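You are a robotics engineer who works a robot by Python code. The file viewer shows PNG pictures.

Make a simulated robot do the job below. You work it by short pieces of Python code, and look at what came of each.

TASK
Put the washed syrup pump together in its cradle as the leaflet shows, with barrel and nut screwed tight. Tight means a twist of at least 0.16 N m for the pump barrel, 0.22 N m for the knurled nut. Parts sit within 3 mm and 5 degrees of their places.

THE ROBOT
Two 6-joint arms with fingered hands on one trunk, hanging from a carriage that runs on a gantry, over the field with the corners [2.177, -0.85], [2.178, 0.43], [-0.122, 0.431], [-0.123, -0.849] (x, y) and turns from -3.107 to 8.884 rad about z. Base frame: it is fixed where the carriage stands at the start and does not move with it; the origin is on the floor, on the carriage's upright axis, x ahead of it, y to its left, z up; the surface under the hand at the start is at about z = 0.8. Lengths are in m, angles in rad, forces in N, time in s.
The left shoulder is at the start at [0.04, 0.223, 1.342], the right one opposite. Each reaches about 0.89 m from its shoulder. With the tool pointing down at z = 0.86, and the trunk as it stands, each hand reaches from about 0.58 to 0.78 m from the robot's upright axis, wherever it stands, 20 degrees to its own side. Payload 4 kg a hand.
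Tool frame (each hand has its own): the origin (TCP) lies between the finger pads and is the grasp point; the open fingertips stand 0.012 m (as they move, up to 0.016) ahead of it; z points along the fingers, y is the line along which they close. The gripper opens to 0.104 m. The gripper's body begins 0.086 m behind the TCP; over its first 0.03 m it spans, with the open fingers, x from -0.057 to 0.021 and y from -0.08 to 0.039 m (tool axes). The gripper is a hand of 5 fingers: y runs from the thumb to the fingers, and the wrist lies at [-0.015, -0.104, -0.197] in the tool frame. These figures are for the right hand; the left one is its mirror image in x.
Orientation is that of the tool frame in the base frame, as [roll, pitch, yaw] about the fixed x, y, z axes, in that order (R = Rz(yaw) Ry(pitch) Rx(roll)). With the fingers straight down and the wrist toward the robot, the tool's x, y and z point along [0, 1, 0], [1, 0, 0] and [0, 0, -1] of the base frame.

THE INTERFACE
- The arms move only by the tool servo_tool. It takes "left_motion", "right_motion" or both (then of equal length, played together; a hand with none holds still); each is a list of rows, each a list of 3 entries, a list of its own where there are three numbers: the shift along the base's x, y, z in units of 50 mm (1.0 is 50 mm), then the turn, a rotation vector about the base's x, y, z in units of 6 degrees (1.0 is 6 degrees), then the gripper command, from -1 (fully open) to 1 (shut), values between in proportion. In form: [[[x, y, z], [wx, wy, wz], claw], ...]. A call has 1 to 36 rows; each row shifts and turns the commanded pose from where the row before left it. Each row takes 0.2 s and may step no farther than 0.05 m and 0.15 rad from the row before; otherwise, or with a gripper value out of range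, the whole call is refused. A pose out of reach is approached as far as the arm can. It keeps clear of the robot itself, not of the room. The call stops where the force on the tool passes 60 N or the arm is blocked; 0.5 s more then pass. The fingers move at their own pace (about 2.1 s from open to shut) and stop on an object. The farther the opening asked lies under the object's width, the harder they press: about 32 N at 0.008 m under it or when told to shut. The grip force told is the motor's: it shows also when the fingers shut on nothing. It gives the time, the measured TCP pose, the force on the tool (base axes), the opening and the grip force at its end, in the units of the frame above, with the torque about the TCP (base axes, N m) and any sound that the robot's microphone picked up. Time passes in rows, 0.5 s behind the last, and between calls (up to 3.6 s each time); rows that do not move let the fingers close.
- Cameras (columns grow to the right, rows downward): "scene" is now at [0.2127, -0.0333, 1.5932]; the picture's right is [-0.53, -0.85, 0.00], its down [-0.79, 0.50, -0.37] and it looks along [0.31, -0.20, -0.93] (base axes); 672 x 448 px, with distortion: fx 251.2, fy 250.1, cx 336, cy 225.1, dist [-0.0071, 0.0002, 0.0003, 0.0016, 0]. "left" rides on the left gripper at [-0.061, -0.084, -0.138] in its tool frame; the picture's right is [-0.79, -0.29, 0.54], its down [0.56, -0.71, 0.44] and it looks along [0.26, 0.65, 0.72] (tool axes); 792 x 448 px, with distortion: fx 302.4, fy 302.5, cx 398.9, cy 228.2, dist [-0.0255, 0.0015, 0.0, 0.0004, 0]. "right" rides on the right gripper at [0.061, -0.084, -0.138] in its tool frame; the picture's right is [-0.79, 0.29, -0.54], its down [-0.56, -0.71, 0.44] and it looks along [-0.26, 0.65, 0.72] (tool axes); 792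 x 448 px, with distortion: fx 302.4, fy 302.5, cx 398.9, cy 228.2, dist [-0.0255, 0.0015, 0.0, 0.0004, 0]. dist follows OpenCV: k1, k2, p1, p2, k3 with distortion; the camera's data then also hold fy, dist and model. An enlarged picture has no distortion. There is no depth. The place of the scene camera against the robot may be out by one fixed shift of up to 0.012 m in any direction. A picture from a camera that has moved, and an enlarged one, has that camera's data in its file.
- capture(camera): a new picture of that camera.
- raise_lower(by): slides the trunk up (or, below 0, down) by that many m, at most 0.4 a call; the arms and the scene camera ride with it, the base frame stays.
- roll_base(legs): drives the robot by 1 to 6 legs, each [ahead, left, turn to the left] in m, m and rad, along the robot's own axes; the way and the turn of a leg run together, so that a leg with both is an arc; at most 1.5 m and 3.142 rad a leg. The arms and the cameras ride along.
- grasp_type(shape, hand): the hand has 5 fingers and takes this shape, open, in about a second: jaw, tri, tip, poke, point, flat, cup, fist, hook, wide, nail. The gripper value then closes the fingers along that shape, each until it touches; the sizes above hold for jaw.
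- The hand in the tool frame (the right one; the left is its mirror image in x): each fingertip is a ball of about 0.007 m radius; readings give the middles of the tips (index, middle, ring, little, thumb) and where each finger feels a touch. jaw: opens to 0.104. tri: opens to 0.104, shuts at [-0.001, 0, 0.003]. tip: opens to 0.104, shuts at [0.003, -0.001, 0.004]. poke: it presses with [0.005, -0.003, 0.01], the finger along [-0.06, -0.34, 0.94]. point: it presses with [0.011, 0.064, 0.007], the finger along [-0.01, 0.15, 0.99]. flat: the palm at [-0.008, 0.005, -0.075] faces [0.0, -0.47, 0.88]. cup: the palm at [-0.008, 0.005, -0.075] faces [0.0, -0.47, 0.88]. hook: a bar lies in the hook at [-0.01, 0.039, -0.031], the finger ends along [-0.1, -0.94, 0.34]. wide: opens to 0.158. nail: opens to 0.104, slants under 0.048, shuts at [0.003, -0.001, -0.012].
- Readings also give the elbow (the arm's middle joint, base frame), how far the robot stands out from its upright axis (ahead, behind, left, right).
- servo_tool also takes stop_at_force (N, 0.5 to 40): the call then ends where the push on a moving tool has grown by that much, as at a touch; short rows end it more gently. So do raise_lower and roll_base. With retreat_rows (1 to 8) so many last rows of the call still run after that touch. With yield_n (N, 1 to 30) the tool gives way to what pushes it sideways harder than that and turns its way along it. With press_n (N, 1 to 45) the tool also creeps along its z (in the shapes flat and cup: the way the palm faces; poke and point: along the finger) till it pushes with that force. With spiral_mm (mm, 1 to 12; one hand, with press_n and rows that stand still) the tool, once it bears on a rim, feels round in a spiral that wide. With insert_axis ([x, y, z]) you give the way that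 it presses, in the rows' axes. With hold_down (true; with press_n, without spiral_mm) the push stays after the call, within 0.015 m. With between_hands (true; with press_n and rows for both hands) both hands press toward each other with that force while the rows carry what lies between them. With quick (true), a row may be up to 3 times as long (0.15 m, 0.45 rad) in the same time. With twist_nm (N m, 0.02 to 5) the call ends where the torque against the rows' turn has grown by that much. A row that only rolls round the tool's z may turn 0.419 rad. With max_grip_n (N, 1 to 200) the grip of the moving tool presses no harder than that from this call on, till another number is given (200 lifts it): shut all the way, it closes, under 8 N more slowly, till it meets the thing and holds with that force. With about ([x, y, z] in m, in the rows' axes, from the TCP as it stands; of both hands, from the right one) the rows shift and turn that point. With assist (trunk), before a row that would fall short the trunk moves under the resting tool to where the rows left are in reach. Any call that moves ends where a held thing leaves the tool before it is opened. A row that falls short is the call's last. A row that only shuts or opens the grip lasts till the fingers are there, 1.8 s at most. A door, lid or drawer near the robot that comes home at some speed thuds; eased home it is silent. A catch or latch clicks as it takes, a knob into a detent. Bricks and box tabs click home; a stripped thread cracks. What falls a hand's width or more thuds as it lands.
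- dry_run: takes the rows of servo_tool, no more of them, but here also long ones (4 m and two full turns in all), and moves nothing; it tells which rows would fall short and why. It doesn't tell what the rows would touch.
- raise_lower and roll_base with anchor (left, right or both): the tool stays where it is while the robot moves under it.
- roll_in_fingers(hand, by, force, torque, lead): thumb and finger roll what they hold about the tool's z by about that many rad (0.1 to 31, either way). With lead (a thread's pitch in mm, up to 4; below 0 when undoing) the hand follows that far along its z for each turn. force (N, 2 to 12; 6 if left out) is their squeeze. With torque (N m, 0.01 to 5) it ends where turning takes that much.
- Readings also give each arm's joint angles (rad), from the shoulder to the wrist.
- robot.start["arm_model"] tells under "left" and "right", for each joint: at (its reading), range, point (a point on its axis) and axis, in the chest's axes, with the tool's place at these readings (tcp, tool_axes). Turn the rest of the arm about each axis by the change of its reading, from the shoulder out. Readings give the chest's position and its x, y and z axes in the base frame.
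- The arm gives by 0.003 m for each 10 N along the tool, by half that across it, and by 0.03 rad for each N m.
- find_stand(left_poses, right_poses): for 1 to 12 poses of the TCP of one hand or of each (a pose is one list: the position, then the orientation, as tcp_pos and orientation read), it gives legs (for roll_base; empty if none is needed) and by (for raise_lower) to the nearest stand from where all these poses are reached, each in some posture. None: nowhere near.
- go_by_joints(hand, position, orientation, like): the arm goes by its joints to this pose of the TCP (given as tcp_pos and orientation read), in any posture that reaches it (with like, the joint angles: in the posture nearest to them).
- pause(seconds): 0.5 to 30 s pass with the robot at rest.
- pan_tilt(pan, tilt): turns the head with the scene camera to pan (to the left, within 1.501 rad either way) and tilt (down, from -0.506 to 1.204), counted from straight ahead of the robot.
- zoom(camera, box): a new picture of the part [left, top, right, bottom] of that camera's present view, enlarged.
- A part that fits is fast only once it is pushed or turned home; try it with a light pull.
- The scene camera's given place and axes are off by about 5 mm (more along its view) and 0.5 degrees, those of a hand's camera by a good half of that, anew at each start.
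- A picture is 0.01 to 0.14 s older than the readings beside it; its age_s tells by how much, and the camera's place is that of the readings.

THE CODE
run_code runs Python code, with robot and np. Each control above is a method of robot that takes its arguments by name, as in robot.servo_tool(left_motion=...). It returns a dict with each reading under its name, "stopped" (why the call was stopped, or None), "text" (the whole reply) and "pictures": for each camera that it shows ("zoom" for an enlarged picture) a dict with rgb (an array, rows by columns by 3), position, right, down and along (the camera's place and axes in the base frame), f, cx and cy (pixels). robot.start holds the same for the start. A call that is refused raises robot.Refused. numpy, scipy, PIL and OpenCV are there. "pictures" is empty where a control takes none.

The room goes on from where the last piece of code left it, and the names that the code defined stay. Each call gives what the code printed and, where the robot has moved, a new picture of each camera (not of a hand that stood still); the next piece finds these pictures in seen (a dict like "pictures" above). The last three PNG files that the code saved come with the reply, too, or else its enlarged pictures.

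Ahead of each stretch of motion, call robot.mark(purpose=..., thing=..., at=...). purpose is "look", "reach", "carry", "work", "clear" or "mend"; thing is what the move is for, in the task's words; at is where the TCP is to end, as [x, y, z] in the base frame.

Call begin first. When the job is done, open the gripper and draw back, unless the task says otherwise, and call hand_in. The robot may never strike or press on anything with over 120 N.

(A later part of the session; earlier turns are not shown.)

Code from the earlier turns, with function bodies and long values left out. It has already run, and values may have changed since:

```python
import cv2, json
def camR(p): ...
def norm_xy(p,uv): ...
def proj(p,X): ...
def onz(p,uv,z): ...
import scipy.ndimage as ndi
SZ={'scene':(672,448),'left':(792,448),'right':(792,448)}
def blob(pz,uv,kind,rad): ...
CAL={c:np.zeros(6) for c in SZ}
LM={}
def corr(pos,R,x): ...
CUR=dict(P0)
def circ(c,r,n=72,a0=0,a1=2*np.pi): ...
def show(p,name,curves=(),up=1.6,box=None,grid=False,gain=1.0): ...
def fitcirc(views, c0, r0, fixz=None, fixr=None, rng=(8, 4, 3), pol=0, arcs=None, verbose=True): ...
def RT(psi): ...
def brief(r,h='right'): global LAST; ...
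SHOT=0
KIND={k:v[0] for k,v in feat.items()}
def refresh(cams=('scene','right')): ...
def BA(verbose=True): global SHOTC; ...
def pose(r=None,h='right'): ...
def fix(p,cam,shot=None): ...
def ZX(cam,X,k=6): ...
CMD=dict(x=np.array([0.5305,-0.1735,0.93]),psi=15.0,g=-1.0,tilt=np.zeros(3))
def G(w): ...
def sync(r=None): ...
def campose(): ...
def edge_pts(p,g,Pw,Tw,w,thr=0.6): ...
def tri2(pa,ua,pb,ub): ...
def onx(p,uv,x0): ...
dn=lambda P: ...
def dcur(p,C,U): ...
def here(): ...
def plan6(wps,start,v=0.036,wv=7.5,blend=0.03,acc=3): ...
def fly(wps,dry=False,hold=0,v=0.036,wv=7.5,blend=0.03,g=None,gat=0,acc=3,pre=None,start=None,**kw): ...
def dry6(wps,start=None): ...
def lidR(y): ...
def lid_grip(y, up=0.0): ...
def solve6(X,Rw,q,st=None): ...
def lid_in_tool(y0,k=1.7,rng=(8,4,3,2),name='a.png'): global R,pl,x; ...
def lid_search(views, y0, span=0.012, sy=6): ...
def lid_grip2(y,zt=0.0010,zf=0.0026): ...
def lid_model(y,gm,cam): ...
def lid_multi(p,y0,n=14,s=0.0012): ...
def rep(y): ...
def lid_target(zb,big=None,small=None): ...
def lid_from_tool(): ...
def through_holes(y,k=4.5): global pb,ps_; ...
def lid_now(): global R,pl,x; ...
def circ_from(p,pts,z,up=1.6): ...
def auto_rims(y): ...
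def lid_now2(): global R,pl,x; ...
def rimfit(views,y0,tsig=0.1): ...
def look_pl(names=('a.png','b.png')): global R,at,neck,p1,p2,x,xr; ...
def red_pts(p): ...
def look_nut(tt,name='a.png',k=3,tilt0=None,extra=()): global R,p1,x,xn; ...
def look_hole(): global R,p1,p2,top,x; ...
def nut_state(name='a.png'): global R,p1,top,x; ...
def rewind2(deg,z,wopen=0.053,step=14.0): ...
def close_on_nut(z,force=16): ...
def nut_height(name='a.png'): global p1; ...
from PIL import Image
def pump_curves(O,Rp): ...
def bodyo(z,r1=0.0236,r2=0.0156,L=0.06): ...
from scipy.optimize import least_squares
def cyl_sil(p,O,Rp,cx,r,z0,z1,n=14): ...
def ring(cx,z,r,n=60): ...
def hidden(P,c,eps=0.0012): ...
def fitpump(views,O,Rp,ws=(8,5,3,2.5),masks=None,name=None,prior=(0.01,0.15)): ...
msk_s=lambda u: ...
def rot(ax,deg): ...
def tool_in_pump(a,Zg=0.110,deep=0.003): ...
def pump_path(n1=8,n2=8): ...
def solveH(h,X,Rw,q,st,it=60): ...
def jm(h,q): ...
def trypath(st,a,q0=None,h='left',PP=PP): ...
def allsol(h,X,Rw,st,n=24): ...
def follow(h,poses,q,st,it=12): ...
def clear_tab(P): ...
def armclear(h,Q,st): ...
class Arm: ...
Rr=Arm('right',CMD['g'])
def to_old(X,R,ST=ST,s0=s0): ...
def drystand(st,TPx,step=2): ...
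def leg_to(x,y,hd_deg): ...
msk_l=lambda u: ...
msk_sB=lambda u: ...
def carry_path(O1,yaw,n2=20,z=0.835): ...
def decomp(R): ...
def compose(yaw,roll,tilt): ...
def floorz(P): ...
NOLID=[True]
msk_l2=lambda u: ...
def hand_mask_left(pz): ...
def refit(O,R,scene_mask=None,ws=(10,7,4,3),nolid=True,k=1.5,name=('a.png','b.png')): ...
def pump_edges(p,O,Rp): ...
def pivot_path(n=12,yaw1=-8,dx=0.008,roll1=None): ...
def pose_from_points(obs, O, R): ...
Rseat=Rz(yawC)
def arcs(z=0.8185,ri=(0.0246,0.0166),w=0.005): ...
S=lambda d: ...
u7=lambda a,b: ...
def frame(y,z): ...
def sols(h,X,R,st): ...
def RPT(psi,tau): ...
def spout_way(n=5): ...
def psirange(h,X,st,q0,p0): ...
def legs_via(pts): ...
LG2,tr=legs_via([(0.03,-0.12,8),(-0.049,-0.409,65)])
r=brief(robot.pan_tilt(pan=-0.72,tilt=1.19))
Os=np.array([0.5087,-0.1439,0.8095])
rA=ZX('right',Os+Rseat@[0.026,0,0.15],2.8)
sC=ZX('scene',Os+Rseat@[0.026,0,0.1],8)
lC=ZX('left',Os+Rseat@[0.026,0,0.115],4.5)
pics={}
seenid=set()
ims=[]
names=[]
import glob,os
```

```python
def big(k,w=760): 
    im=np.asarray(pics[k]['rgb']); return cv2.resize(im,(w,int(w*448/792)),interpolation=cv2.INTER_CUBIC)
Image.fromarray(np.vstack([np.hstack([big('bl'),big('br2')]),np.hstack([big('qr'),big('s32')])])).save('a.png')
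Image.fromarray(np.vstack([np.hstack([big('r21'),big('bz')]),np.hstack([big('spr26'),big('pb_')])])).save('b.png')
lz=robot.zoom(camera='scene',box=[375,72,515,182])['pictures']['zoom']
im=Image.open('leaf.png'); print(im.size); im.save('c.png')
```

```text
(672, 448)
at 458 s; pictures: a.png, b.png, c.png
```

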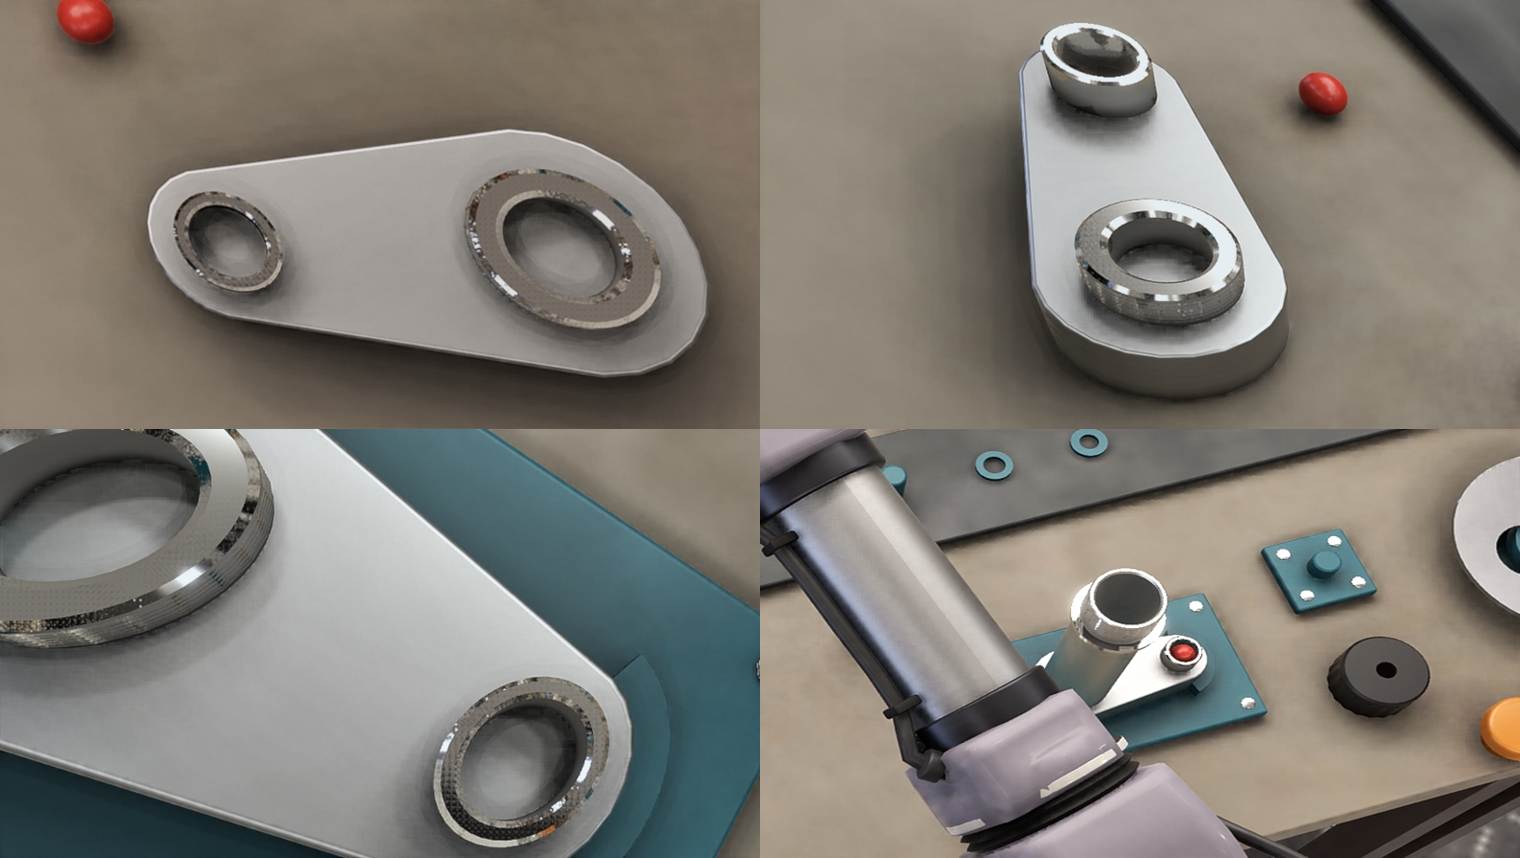

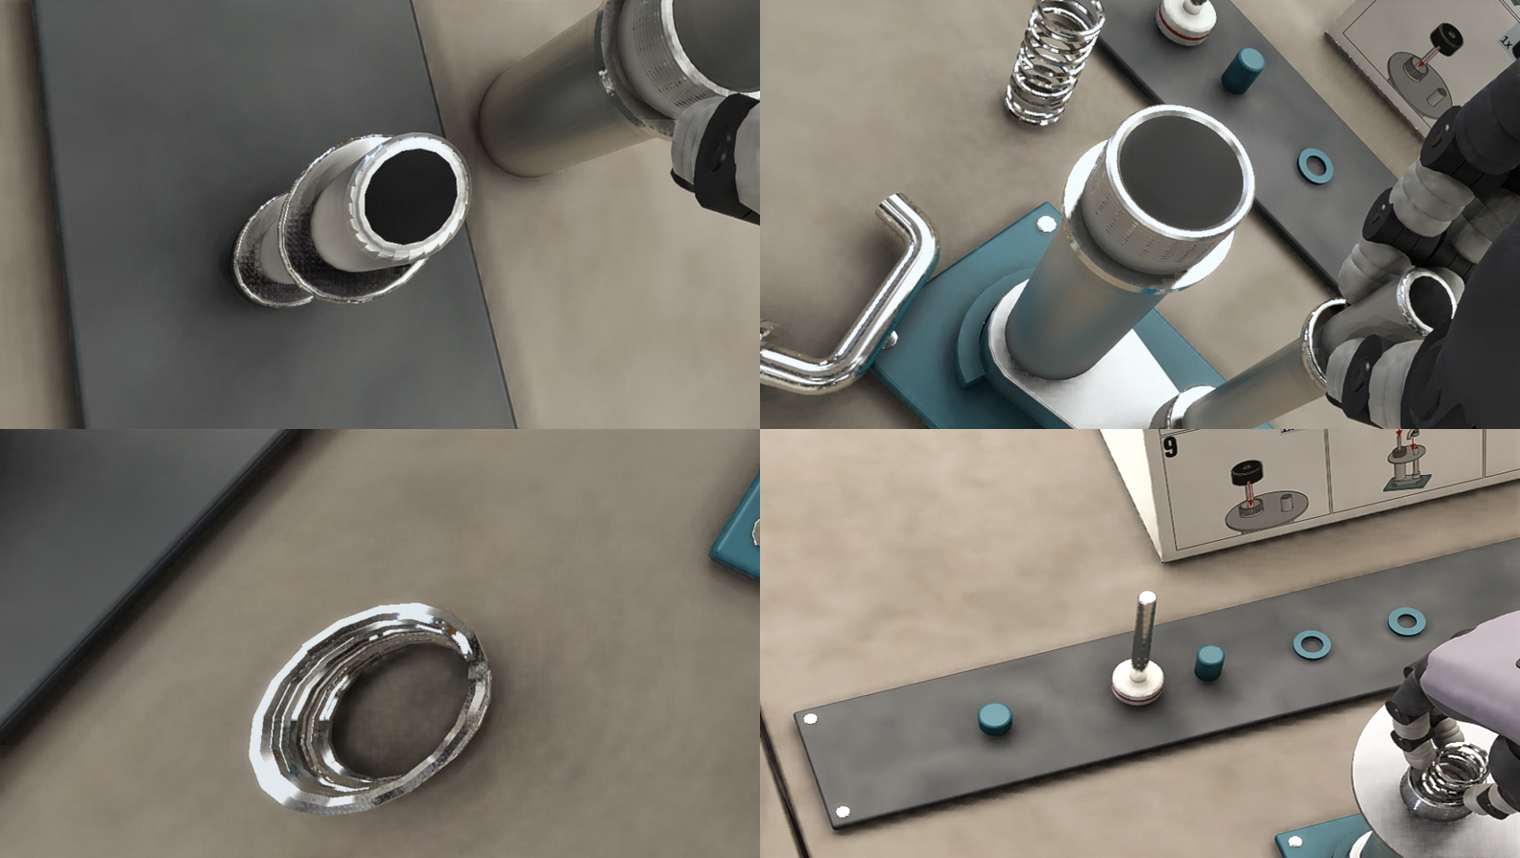

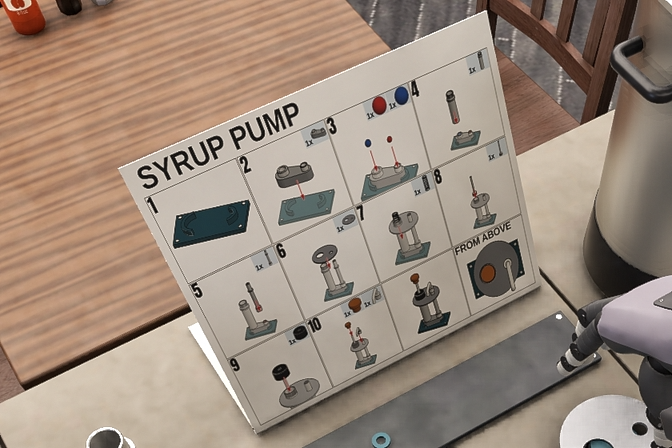

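```python
def find_screws(cam,tol):
    pf=fix(CUR[cam],cam); W,H=SZ[cam]; out=[]
    for k,X in LM.items():
        if 'screw' not in KIND.get(k,''): continue
        Y=(X-pf['position'])@camR(pf)
        if Y[2]<0.05: continue
        uv=proj(pf,X)
        if not(6<uv[0]<W-6 and 6<uv[1]<H-6) or np.linalg.norm(Y[:2]/Y[2])>1.6: continue
        pz=ZX(cam,X); raw=pz['raw']; u=proj(pz,X); ce=proj(pz,circ(X,0.004)); rpx=np.abs(ce-u).max(); pxm=pz['f']/Y[2]; ex=cv2.contourArea(ce.astype(np.float32)); cc=u
        for it in range(4):
            c2,m=blob(pz,cc,KIND[k],rpx*1.25+(0.001 if it else tol*0.7)*pxm)
            if c2 is None: break
            cc=c2
        if c2 is None: continue
        hm=np.zeros(m.shape,np.uint8); cv2.fillConvexPoly(hm,cv2.convexHull(np.argwhere(m)[:,::-1].astype(np.int32)),1); m=hm>0; cc=np.array(ndi.center_of_mass(m))[::-1]
        if not(np.linalg.norm(cc-u)<tol*pxm and 0.8<m.sum()/ex<1.7): continue
        cn=max(cv2.findContours(m.astype(np.uint8),cv2.RETR_EXTERNAL,cv2.CHAIN_APPROX_NONE)[0],key=len)
        if len(cn)<6: continue
        em=np.zeros(m.shape,np.uint8); cv2.ellipse(em,cv2.fitEllipse(cn),1,-1)
        if ((em>0)&m).sum()/((em>0)|m).sum()<(0.92 if rpx>15 else 0.8): continue
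        if rpx>15:
            c=fitcirc([pz],onz(pz,cc,X[2]),0.0035,fixz=X[2],fixr=0.00345,rng=(9,5,3),verbose=False); cc=proj(pz,c[:3])
        out.append((k,np.array(raw['position']),camR(raw),norm_xy(raw,cc)))
    return out
def pnp(cam,obs,sp,sr):
    def f(x):
        r=[x/np.array([sp]*3+[sr]*3)]
        for k,p_,R_,n_ in obs:
            pos,R=corr(p_,R_,CAL[cam]+x); Y=(LM[k]-pos)@R; r.append((Y[:2]/Y[2]-n_)/np.hypot(0.0002,0.00015/Y[2]))
        return np.concatenate(r)
    s=least_squares(f,np.zeros(6),loss='soft_l1',f_scale=2,x_scale=1e-3); e=np.linalg.norm(s.fun[6:].reshape(-1,2),axis=1)
    return s.x,{o[0]:round(float(v),1) for o,v in zip(obs,e)}
def cal2(cams=('scene','right'),quiet=False):
    global SHOT
    SHOT+=1; refresh(cams)
    for c in cams:
        obs=find_screws(c,0.005 if c=='right' else 0.0025); x,e=pnp(c,obs,0.0008,0.002 if c=='right' else 0.001)
        bad=[k for k,v in e.items() if v>4]
        if bad: x,e=pnp(c,[o for o in obs if o[0] not in bad],0.0008,0.002 if c=='right' else 0.001)
        SHOTC[(c,SHOT)]=x
        if not quiet: print(c,(x*1000).round(1),e)
    xc,Rc=campose(); print('tcp by cam',xc.round(4),'read',pose()[0],'tool z',Rc[:,2].round(3),'psi %.1f'%np.degrees(np.arctan2(Rc[1,1],Rc[0,1])))
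SHOT+=1; refresh(('scene','left','right'))
for c,tol,sp,sr in(('scene',0.006,0.004,0.003),('left',0.005,0.001,0.003)):
    obs=find_screws(c,tol); x,e=pnp(c,obs,sp,sr); print(c,(x*1000).round(1),e); CAL[c]=CAL[c]+x
cal2(('scene','right','left'))
rA=ZX('right',Os+Rseat@[0.026,0,0.15],2.8); sC=ZX('scene',Os+Rseat@[0.026,0,0.1],8); lC=ZX('left',Os+Rseat@[0.026,0,0.115],5.5)
NOLID[0]=True; Oq,Rq=fitpump([rA,sC,lC],Os,Rseat,ws=(6,4,3)); NOLID[0]=False; print(np.round(decomp(Rq),2),'nut top',Oq+Rq@[0,0,0.164],'riser top',Oq+Rq@[0.06,0,0.166])
show(rA,'a.png',pump_curves(Oq,Rq),up=1.7); show(sC,'b.png',pump_curves(Oq,Rq),up=1.7); show(lC,'c.png',pump_curves(Oq,Rq),up=1.7)
```

```text
scene [ 1.9 -1.   1.6  2.1  0.5 -0.3] {'c_nr': 0.6, 'p_nl': 0.3, 'p_nr': 1.4, 's_fl': 0.4, 's_fr': 0.6, 's_nl': 0.4}
left [0. 0. 0. 0. 0. 0.] {}
scene [ 0.3  0.1 -0.   0.  -0.2 -0.2] {'c_fr': 0.6, 'c_nr': 0.5, 'p_nl': 0.0, 'p_nr': 1.5, 's_fl': 0.7, 's_fr': 0.9, 's_nl': 1.0}
right [-0.1 -0.1 -0.4 -0.7  0.3  1.6] {'c_nr': 0.5, 'p_fl': 0.0, 'p_nl': 0.3, 's_fl': 0.3, 's_nl': 0.3}
left [0. 0. 0. 0. 0. 0.] {}
tcp by cam [ 0.4857 -0.1804  1.0875] read [ 0.4844 -0.1801  1.0879] tool z [-0.001  0.    -1.   ] psi 46.5
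n 235 med mm 0.44 O [ 0.5101 -0.1423  0.8089] Xp [-0.03  -1.    -0.009] Zp [-0.007 -0.009  1.   ]
[-91.71   0.53   0.39] nut top [ 0.5089 -0.1438  0.9729] riser top [ 0.5071 -0.2038  0.9744]
at 458 s; pictures: a.png, b.png, c.png
```

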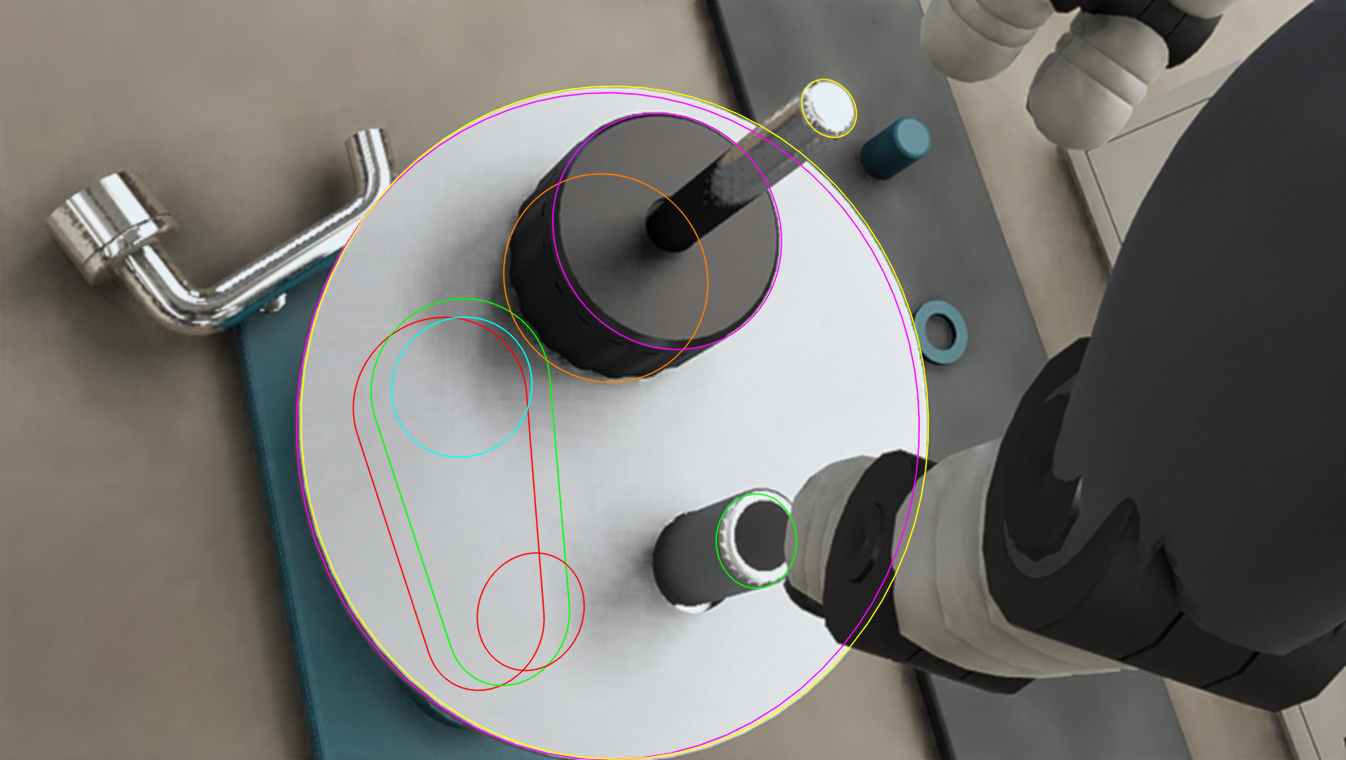

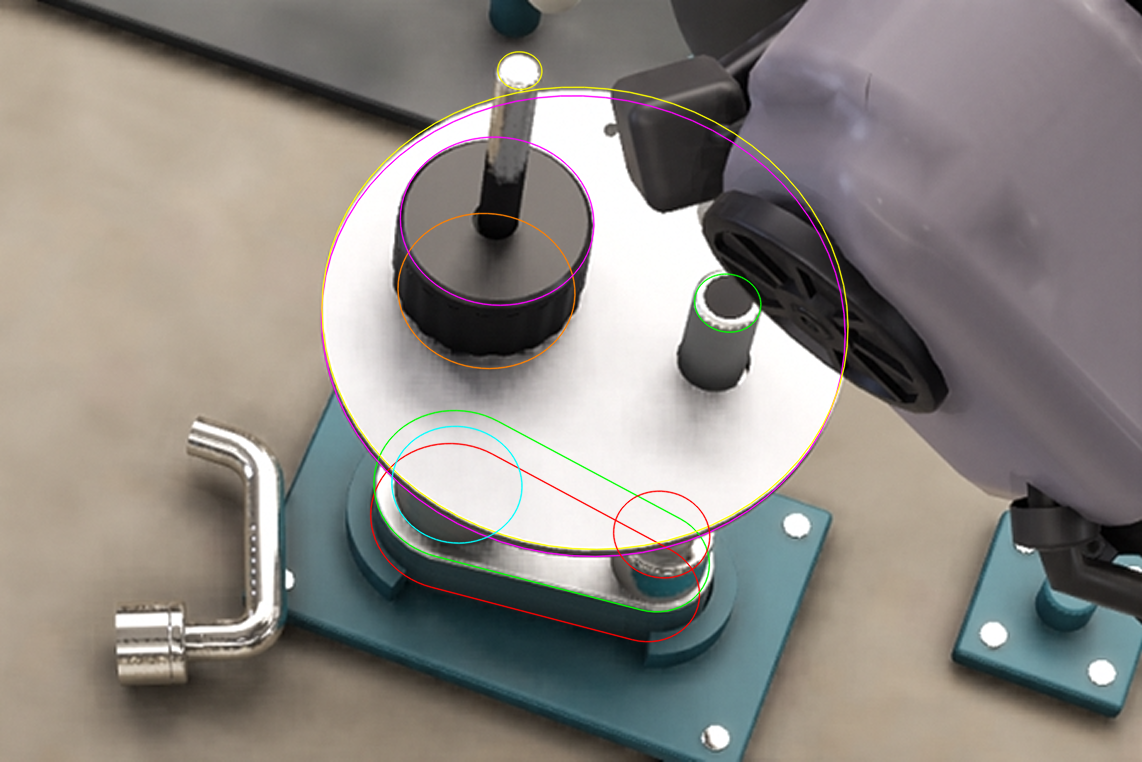

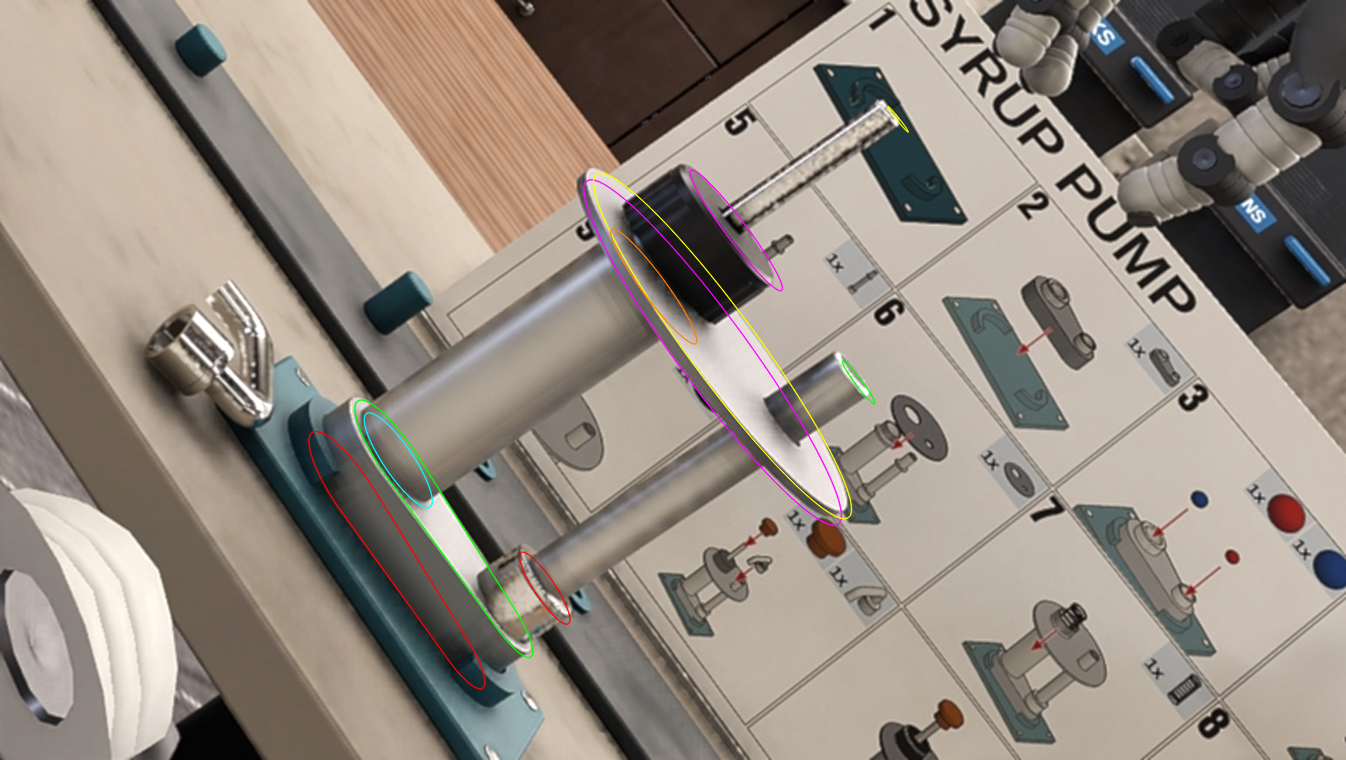

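```python
NC=np.array([0.5089,-0.1438]); 
def over_nut(z,psi): return np.array([*NC,z])-RT(psi)@[-0.0015,0.0005,0],RT(psi)
robot.mark(purpose='reach',thing='knurled nut',at=[0.509,-0.144,0.967])
r=Rr.fly([over_nut(1.075,56),over_nut(0.992,58)],v=0.02,wv=5,blend=0.015,g=G(0.058),max_grip_n=32)
cal2(); print(r['right_fingertips'],r['right_joint angles'])
rA=ZX('right',np.array([0.509,-0.155,0.965]),2.2); show(rA,'a.png',pump_curves(Os,Rseat),up=1.7)
refresh(('left',)); lC=ZX('left',np.array([0.509,-0.16,0.99]),6); show(lC,'b.png',up=1.7)
```

```text
t 459.6 stop None pos [0.5058, -0.1435, 0.9921] psi 57.7 zaxis [-0.001 -0.002 -1.   ] F [-0.1, 0.7, 0.4] T [0.0, -0.01, -0.02] w 0.0576 gf 0.1
    right joints allow a turn about the tool's z of: [2.094, -1.92]
scene [-0.1 -0.   0.1  0.2 -0.2  0.3] {'c_nr': 0.6, 's_fl': 0.3, 's_fr': 0.3, 's_nl': 0.2}
right [ 0.6 -0.4 -0.1  1.3  2.2  0.4] {'s_fl': 0.2}
tcp by cam [ 0.5055 -0.1437  0.9918] read [ 0.5058 -0.1435  0.9921] tool z [ 0.    -0.002 -1.   ] psi 57.7
[[0.0098, 0.0358, 0.0042], [-0.0102, 0.0364, 0.0051], [-0.0252, -0.0068, -0.0549], [-0.0424, -0.0098, -0.062], [0.0, -0.0363, 0.0032]] [0.04, 0.354, 0.0, 1.838, 0.243, -1.23, 0.204]
at 460 s; pictures: scene, right, a.png, b.png
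```

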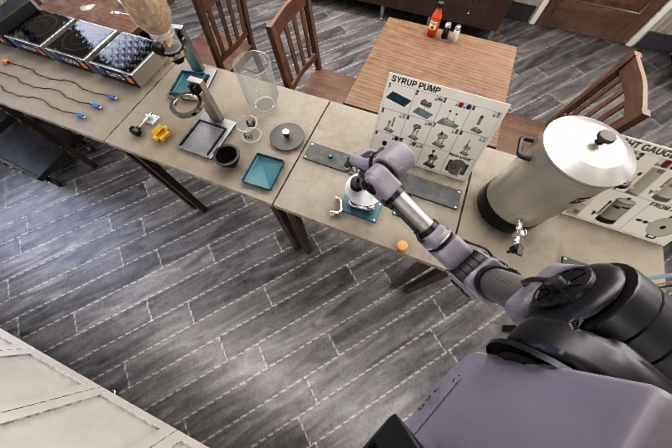

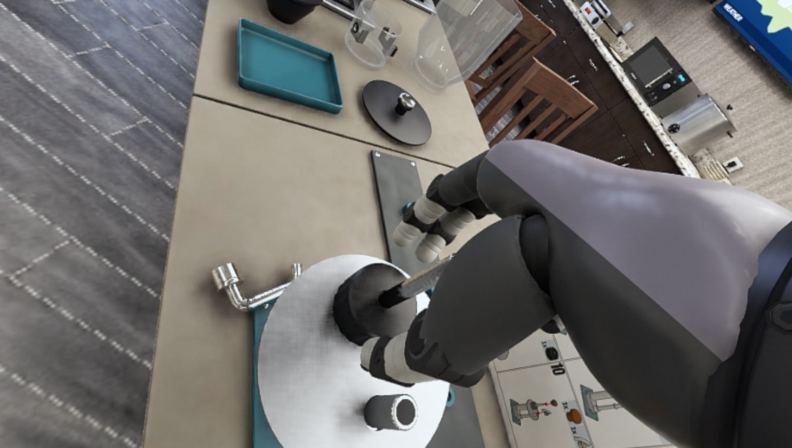

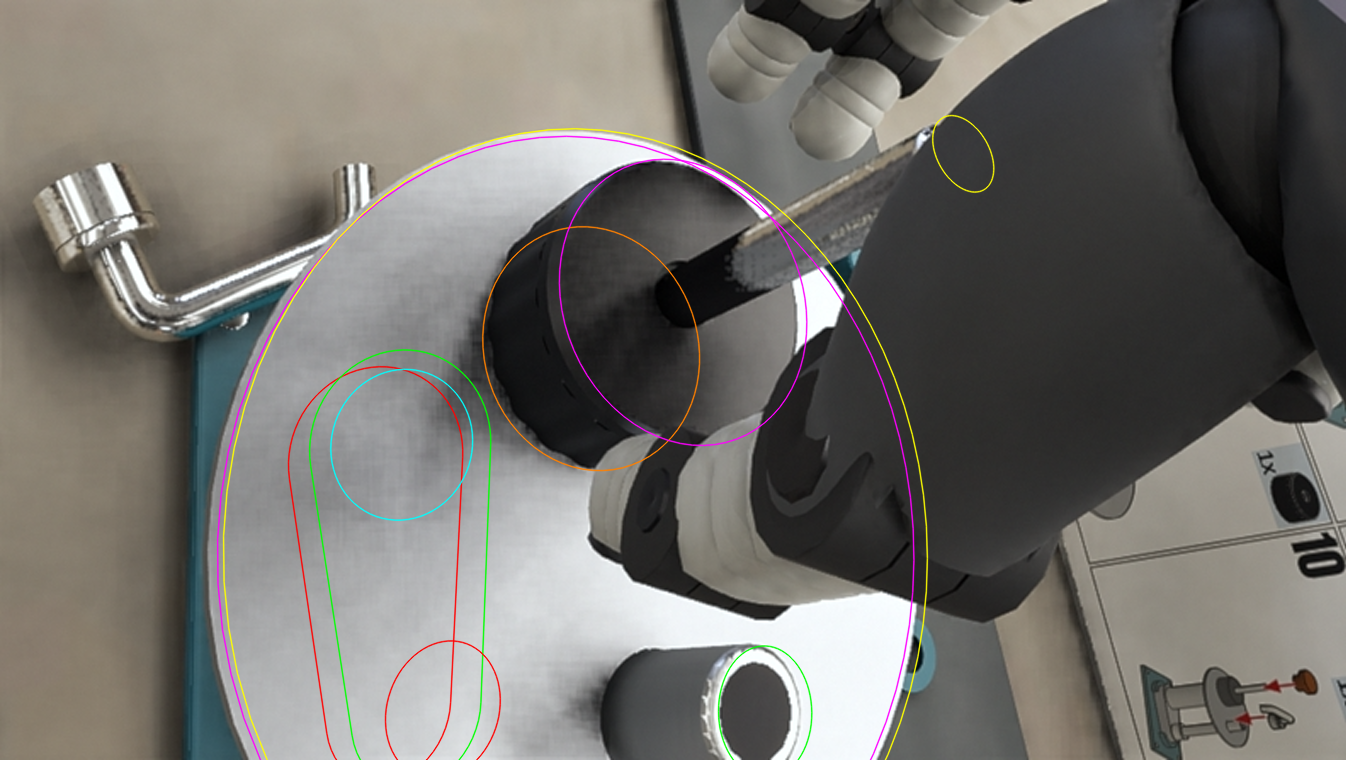

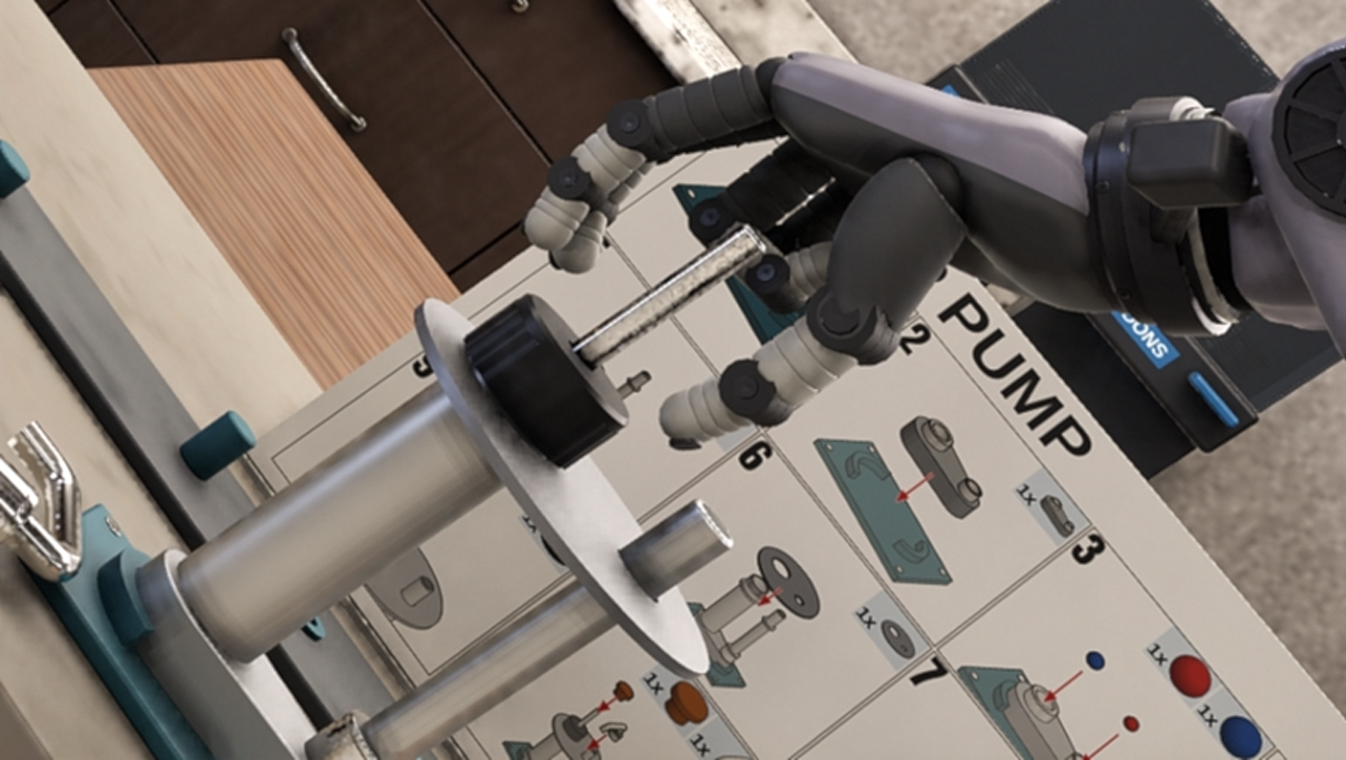

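```python
def hand_mask(pz,cam='right'):
    poly=np.array([[792,195],[745,195],[510,135],[440,172],[390,235],[420,268],[440,268],[412,318],[365,335],[358,372],[470,392],[540,345],[560,335],[655,448],[792,448]],np.float32)
    base=fix(CUR[cam],cam)
    def f(u):
        D=np.stack([(u[:,0]-pz['cx'])/pz['f'],(u[:,1]-pz['cy'])/pz['f'],np.ones(len(u))],1)@camR(pz).T
        v=proj(base,base['position']+D*0.2)
        return np.array([cv2.pointPolygonTest(poly,(float(a),float(b)),True)<-3 for a,b in v])
    return f
def fit_shift(p,Pw,Tw,prior=(0.003,0.003,0.003),ws=(9,6,4,3),mask=None,d0=np.zeros(3),thr=0.6):
    g=cv2.GaussianBlur(np.asarray(p['rgb']).astype(np.float32),(0,0),0.9); d=np.array(d0,float); mm=np.linalg.norm(Pw.mean(0)-p['position'])/p['f']*1000
    for w in ws:
        ok,Q,n,u=edge_pts(p,g,Pw+d,Tw,w,thr)
        if mask: ok&=mask(u)
        s=least_squares(lambda x:np.concatenate([((proj(p,Pw[ok]+x)-Q[ok])*n[ok]).sum(1)*mm,(x-d0)/np.array(prior)*0.3]),d,loss='cauchy',f_scale=0.2,x_scale=1e-3); d=s.x
    return d,int(ok.sum()),float(np.median(abs(s.fun[:-3])).round(2))
NH=[0.0262]
def nut_rel(name='a.png'):
    p=ZX('right',np.array([0.509,-0.16,0.955]),1.7); cam=np.array(p['position']); m=hand_mask(p); lc=np.array([0.5085,-0.170,0.947])
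    P,T=ring(0,0,0.066,120); near=(P[:,:2]@(cam-lc)[:2])>0.066**2; P=P+lc; P[near,2]-=0.004
    v=~hidden((P-Os)@Rseat,(cam-Os)@Rseat); dl,n1,e1=fit_shift(p,P[v],T[v],mask=m)
    c=np.array([*NC,lc[2]+NH[0]]); P1,T1=ring(0,-0.0012,0.0237,90); far=(P1[:,:2]@(cam-c)[:2])<-0.004*0.1; P2,T2=ring(0,0,0.0224,90); nr=(P2[:,:2]@(cam-c)[:2])>0.004*0.1
    Pn=np.vstack([P1[far],P2[nr]])+c; Tn=np.vstack([T1[far],T2[nr]])
    dn,n2,e2=fit_shift(p,Pn,Tn,prior=(0.002,0.002,0.0002),ws=(7,5,3),mask=m,d0=dl,thr=0.3)
    xc,Rc=campose(); print('lid shift',(dl*1000).round(1),n1,e1,'nut shift',(dn*1000).round(1),n2,e2,'nut top in tool',((c+dn-xc)@Rc*1000).round(1))
    show(p,name,[circ(lc+dl,0.066),circ(c+dn,0.0224),circ(c+dn,0.0057),circ(c+dn-[0,0,0.0254],0.0237)],up=1.7,gain=1.5); return c+dn,xc,Rc
cn,xc,Rc=nut_rel()
```

```text
lid shift [-0.9  0.2 -1.2] 63 0.1 nut shift [-3.   0.8 -1.2] 46 0.42 nut top in tool [ 0.1  0.8 19.8]
at 460 s; pictures: a.png
```

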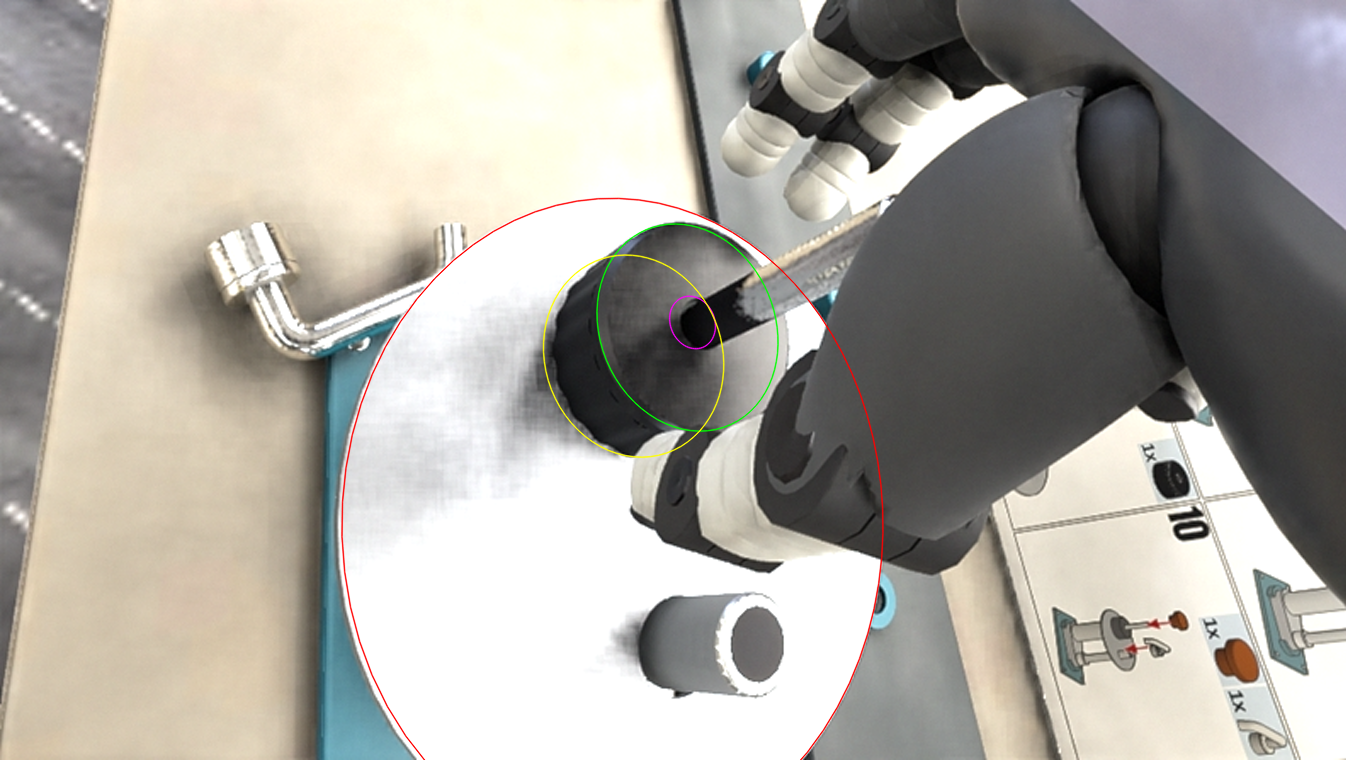

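```python
def lid_rel(name='a.png'):
    p=ZX('right',np.array([0.509,-0.16,0.955]),1.7); cam=np.array(p['position']); m=hand_mask(p); lc=np.array([0.5087,-0.1699,0.947])
    P,T=ring(0,0,0.066,120); near=(P[:,:2]@(cam-lc)[:2])>0.066**2; P=P+lc; P[near,2]-=0.004
    v=~hidden((P-Os)@Rseat,(cam-Os)@Rseat); dl,n1,e1=fit_shift(p,P[v],T[v],mask=m,prior=(0.002,0.002,0.001)); c=np.array([*NC,lc[2]+NH[0]])+dl
    xc,Rc=campose(); print('lid shift',(dl*1000).round(1),n1,e1,'nut top in tool',((c-xc)@Rc*1000).round(1))
    show(p,name,[circ(lc+dl,0.066),circ(c,0.0224),circ(c,0.0057),circ(c-[0,0,0.0254],0.0237),circ(np.array([0.508,-0.2039,0.9755])+dl,0.008)],up=1.7,gain=1.3); return c,xc,Rc
cn,xc,Rc=lid_rel()
T=cn-[0,0,0.006]-Rc@[-0.0015,0.0005,0]; print((T-xc)*1000)
r=Rr.fly([(T+[0,0,0.018],RT(58)),(T,RT(58))],v=0.005,blend=0.003,acc=2,start=(xc,Rc),stop_at_force=3)
assert not r['stopped']
r=Rr.grip(G(0.02),1,max_grip_n=30)
cal2(); cn,xc,Rc=lid_rel(); refresh(('left',)); lC=ZX('left',np.array([0.509,-0.16,0.96]),6); show(lC,'b.png',up=1.7)
```

```text
lid shift [-1.1  0.1 -1.2] 63 0.1 nut top in tool [-1.9  1.2 19.8]
[  0.6895   0.3104 -25.8133]
t 461.4 stop None pos [0.5074, -0.1419, 0.9652] psi 58.2 zaxis [-0.003 -0.003 -1.   ] F [0.0, -0.1, -0.4] T [-0.01, -0.04, 0.01] w 0.0576 gf 0.0
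    right joints allow a turn about the tool's z of: [2.269, -2.094]
t 462.9 stop None pos [0.5072, -0.1417, 0.9652] psi 58.2 zaxis [-0.002 -0.002 -1.   ] F [-1.1, -1.6, 0.1] T [-0.04, 0.04, 0.02] w 0.0336 gf 29.9
    right joints allow a turn about the tool's z of: [2.269, -2.094]
    right_mean force: [-0.14, -0.18, 0.18]
    right_touch: [[0.0069, 0.0222, 0.0046], [-0.0082, 0.0215, 0.0042], -, -, [-0.0001, -0.0241, 0.0029]]
    tips [[0.0072, 0.0266, 0.0042], [-0.0102, 0.0255, 0.0046], [-0.026, -0.0075, -0.061], [-0.0409, -0.0104, -0.0655], [-0.0004, -0.0276, 0.003]]
scene [-0.1 -0.2  0.5  0.   0.   0. ] {'c_nr': 0.5, 's_fl': 0.4, 's_fr': 0.1, 's_nl': 0.5}
right [-0.1  0.7  0.2 -2.6 -0.5  0.1] {'s_fl': 0.2}
tcp by cam [ 0.5081 -0.1426  0.9652] read [ 0.5072 -0.1417  0.9652] tool z [-0.003 -0.002 -1.   ] psi 58.2
lid shift [ 0.1  0.9 -0.6] 56 0.1 nut top in tool [-1.   0.2 -7.4]
at 463 s; pictures: scene, right, a.png, b.png
```

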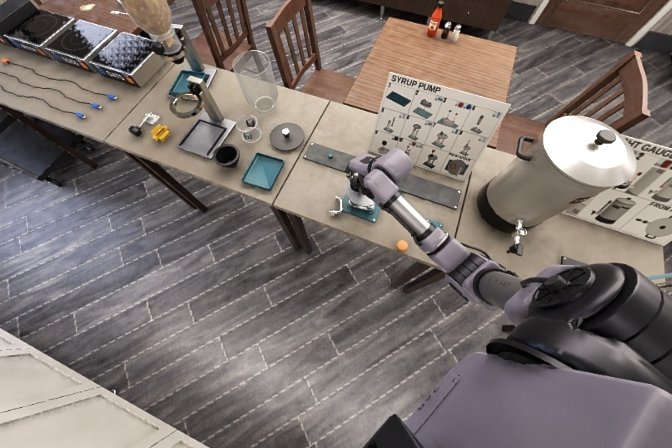

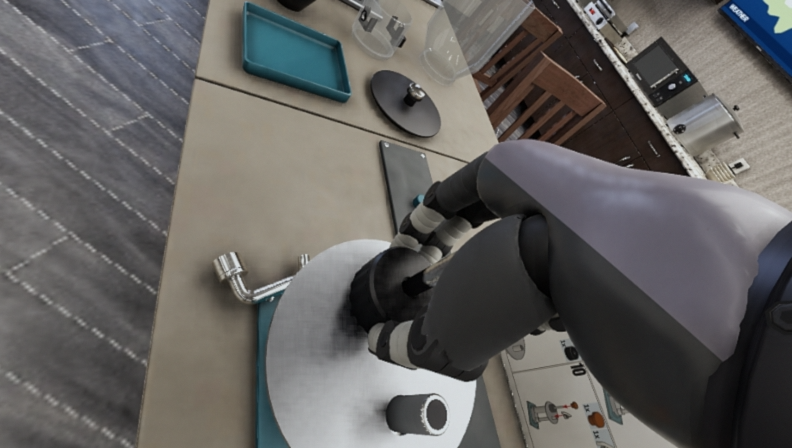

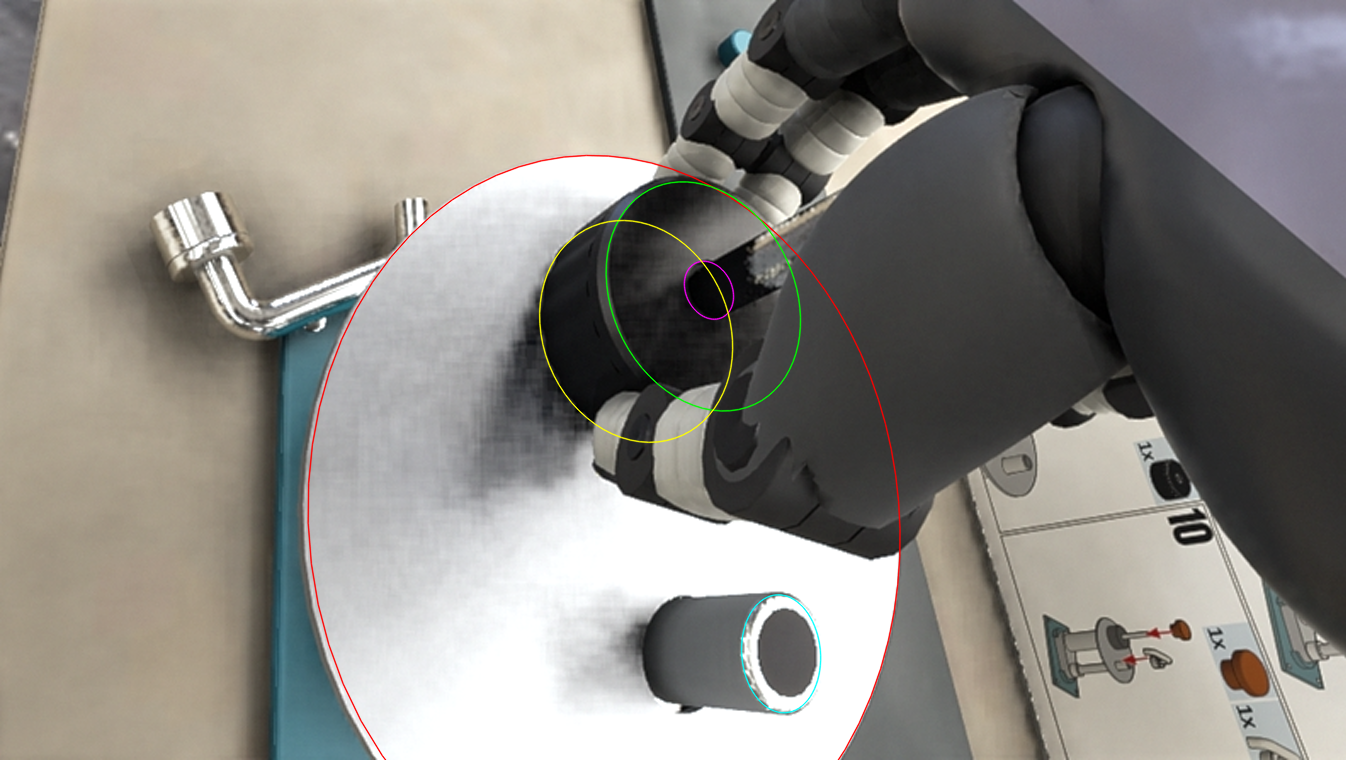

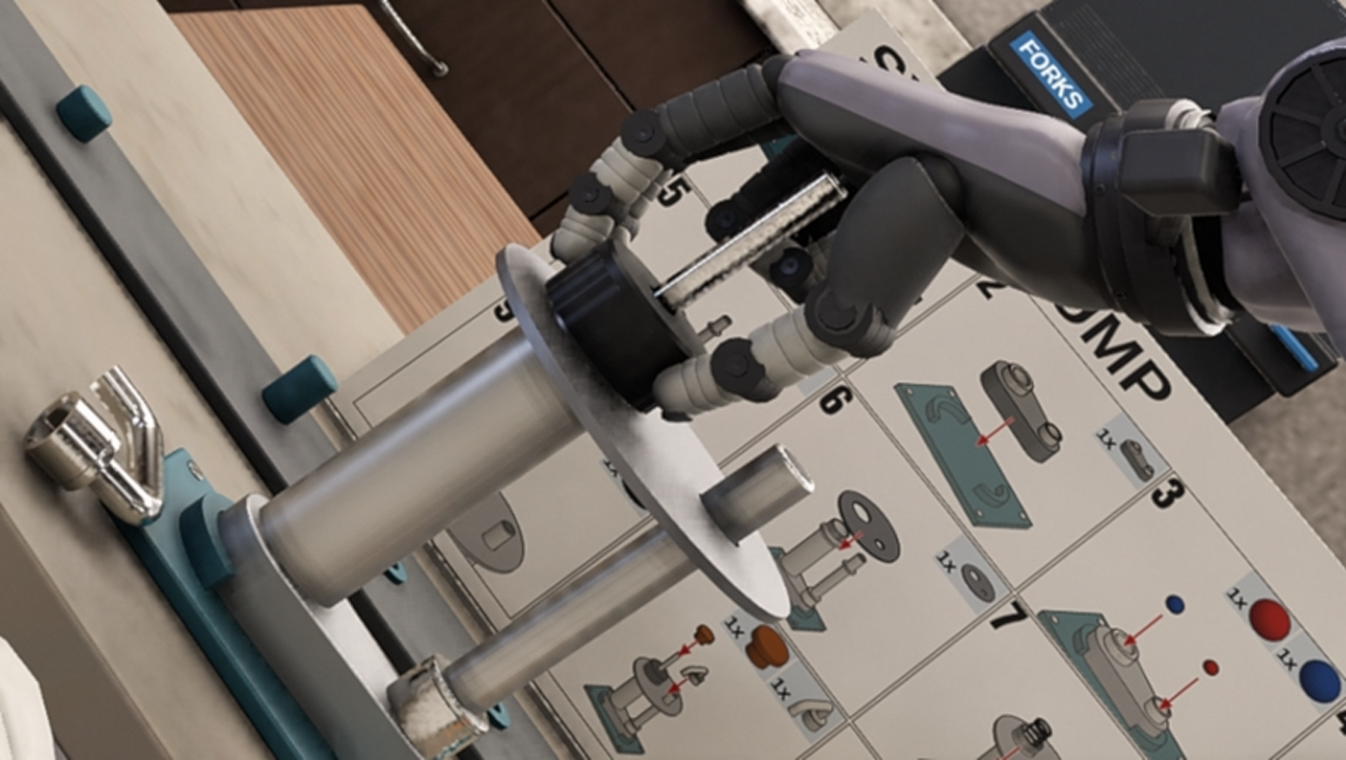

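```python
def turn2(deg,step,dz=0.0,ab=(-0.0004,-0.0002,0),hold=0,**kw):
    n=int(np.ceil(abs(deg)/step))+1; w=np.ones(n); w[0]=w[-1]=0.5; w/=w.sum()
    rows=[[[0,0,round(dz*k/0.05,5)],[0,0,round(deg*k/6,5)],Rr.g] for k in w]+[[[0,0,0],[0,0,0],Rr.g]]*hold
    return Rr.run(rows,about=[float(v) for v in pose()[1]@np.array(ab)],**kw)
def side(name='b.png',X=(0.509,-0.16,0.92),k=5.5):
    refresh(('left',)); p=ZX('left',np.array(X),k); im=np.asarray(p['rgb']); a=np.degrees(np.arctan2(*(proj(p,np.array(X)+[0,0,0.05])-proj(p,np.array(X)))[::-1]))
    M=cv2.getRotationMatrix2D((396,224),a+90,1.6); M[:,2]+=np.array([500-396,500-224]); Image.fromarray(cv2.warpAffine(im,M,(1000,1000),flags=cv2.INTER_CUBIC)).save(name); return p
robot.mark(purpose='work',thing='knurled nut',at=[0.508,-0.143,0.965])
r=turn2(-105,5,dz=-0.0006,twist_nm=0.15)
cal2(); cn,xc,Rc=lid_rel(); side()
```

```text
t 468.1 stop None pos [0.5066, -0.1433, 0.9659] psi -46.8 zaxis [ 0.     0.001 -1.   ] F [0.8, 0.4, -1.8] T [0.03, -0.03, 0.02] w 0.0326 gf 30.2
    right joints allow a turn about the tool's z of: [0.524, -3.84]
    right_touch: [[0.0075, 0.0221, 0.0042], [-0.0082, 0.0204, 0.0042], -, -, [0.0004, -0.0246, 0.003]]
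scene [ 0.2 -0.1  0.1  0.  -0.1 -0.3] {'c_fr': 0.9, 'c_nr': 0.8, 'p_fl': 0.7, 'p_fr': 1.3, 'p_nl': 1.5, 'p_nr': 1.3, 's_fl': 1.1, 's_fr': 0.7, 's_nl': 0.9}
right [ 0.2 -0.3  0.2  0.5  0.5  0.1] {'c_fl': 0.1}
tcp by cam [ 0.5079 -0.1431  0.9647] read [ 0.5066 -0.1433  0.9659] tool z [ 0.001 -0.001 -1.   ] psi -46.8
lid shift [-2.1  0.1 -0.6] 60 0.12 nut top in tool [-1.3 -0.3 -7.9]
at 468 s; pictures: scene, right, a.png, b.png
```

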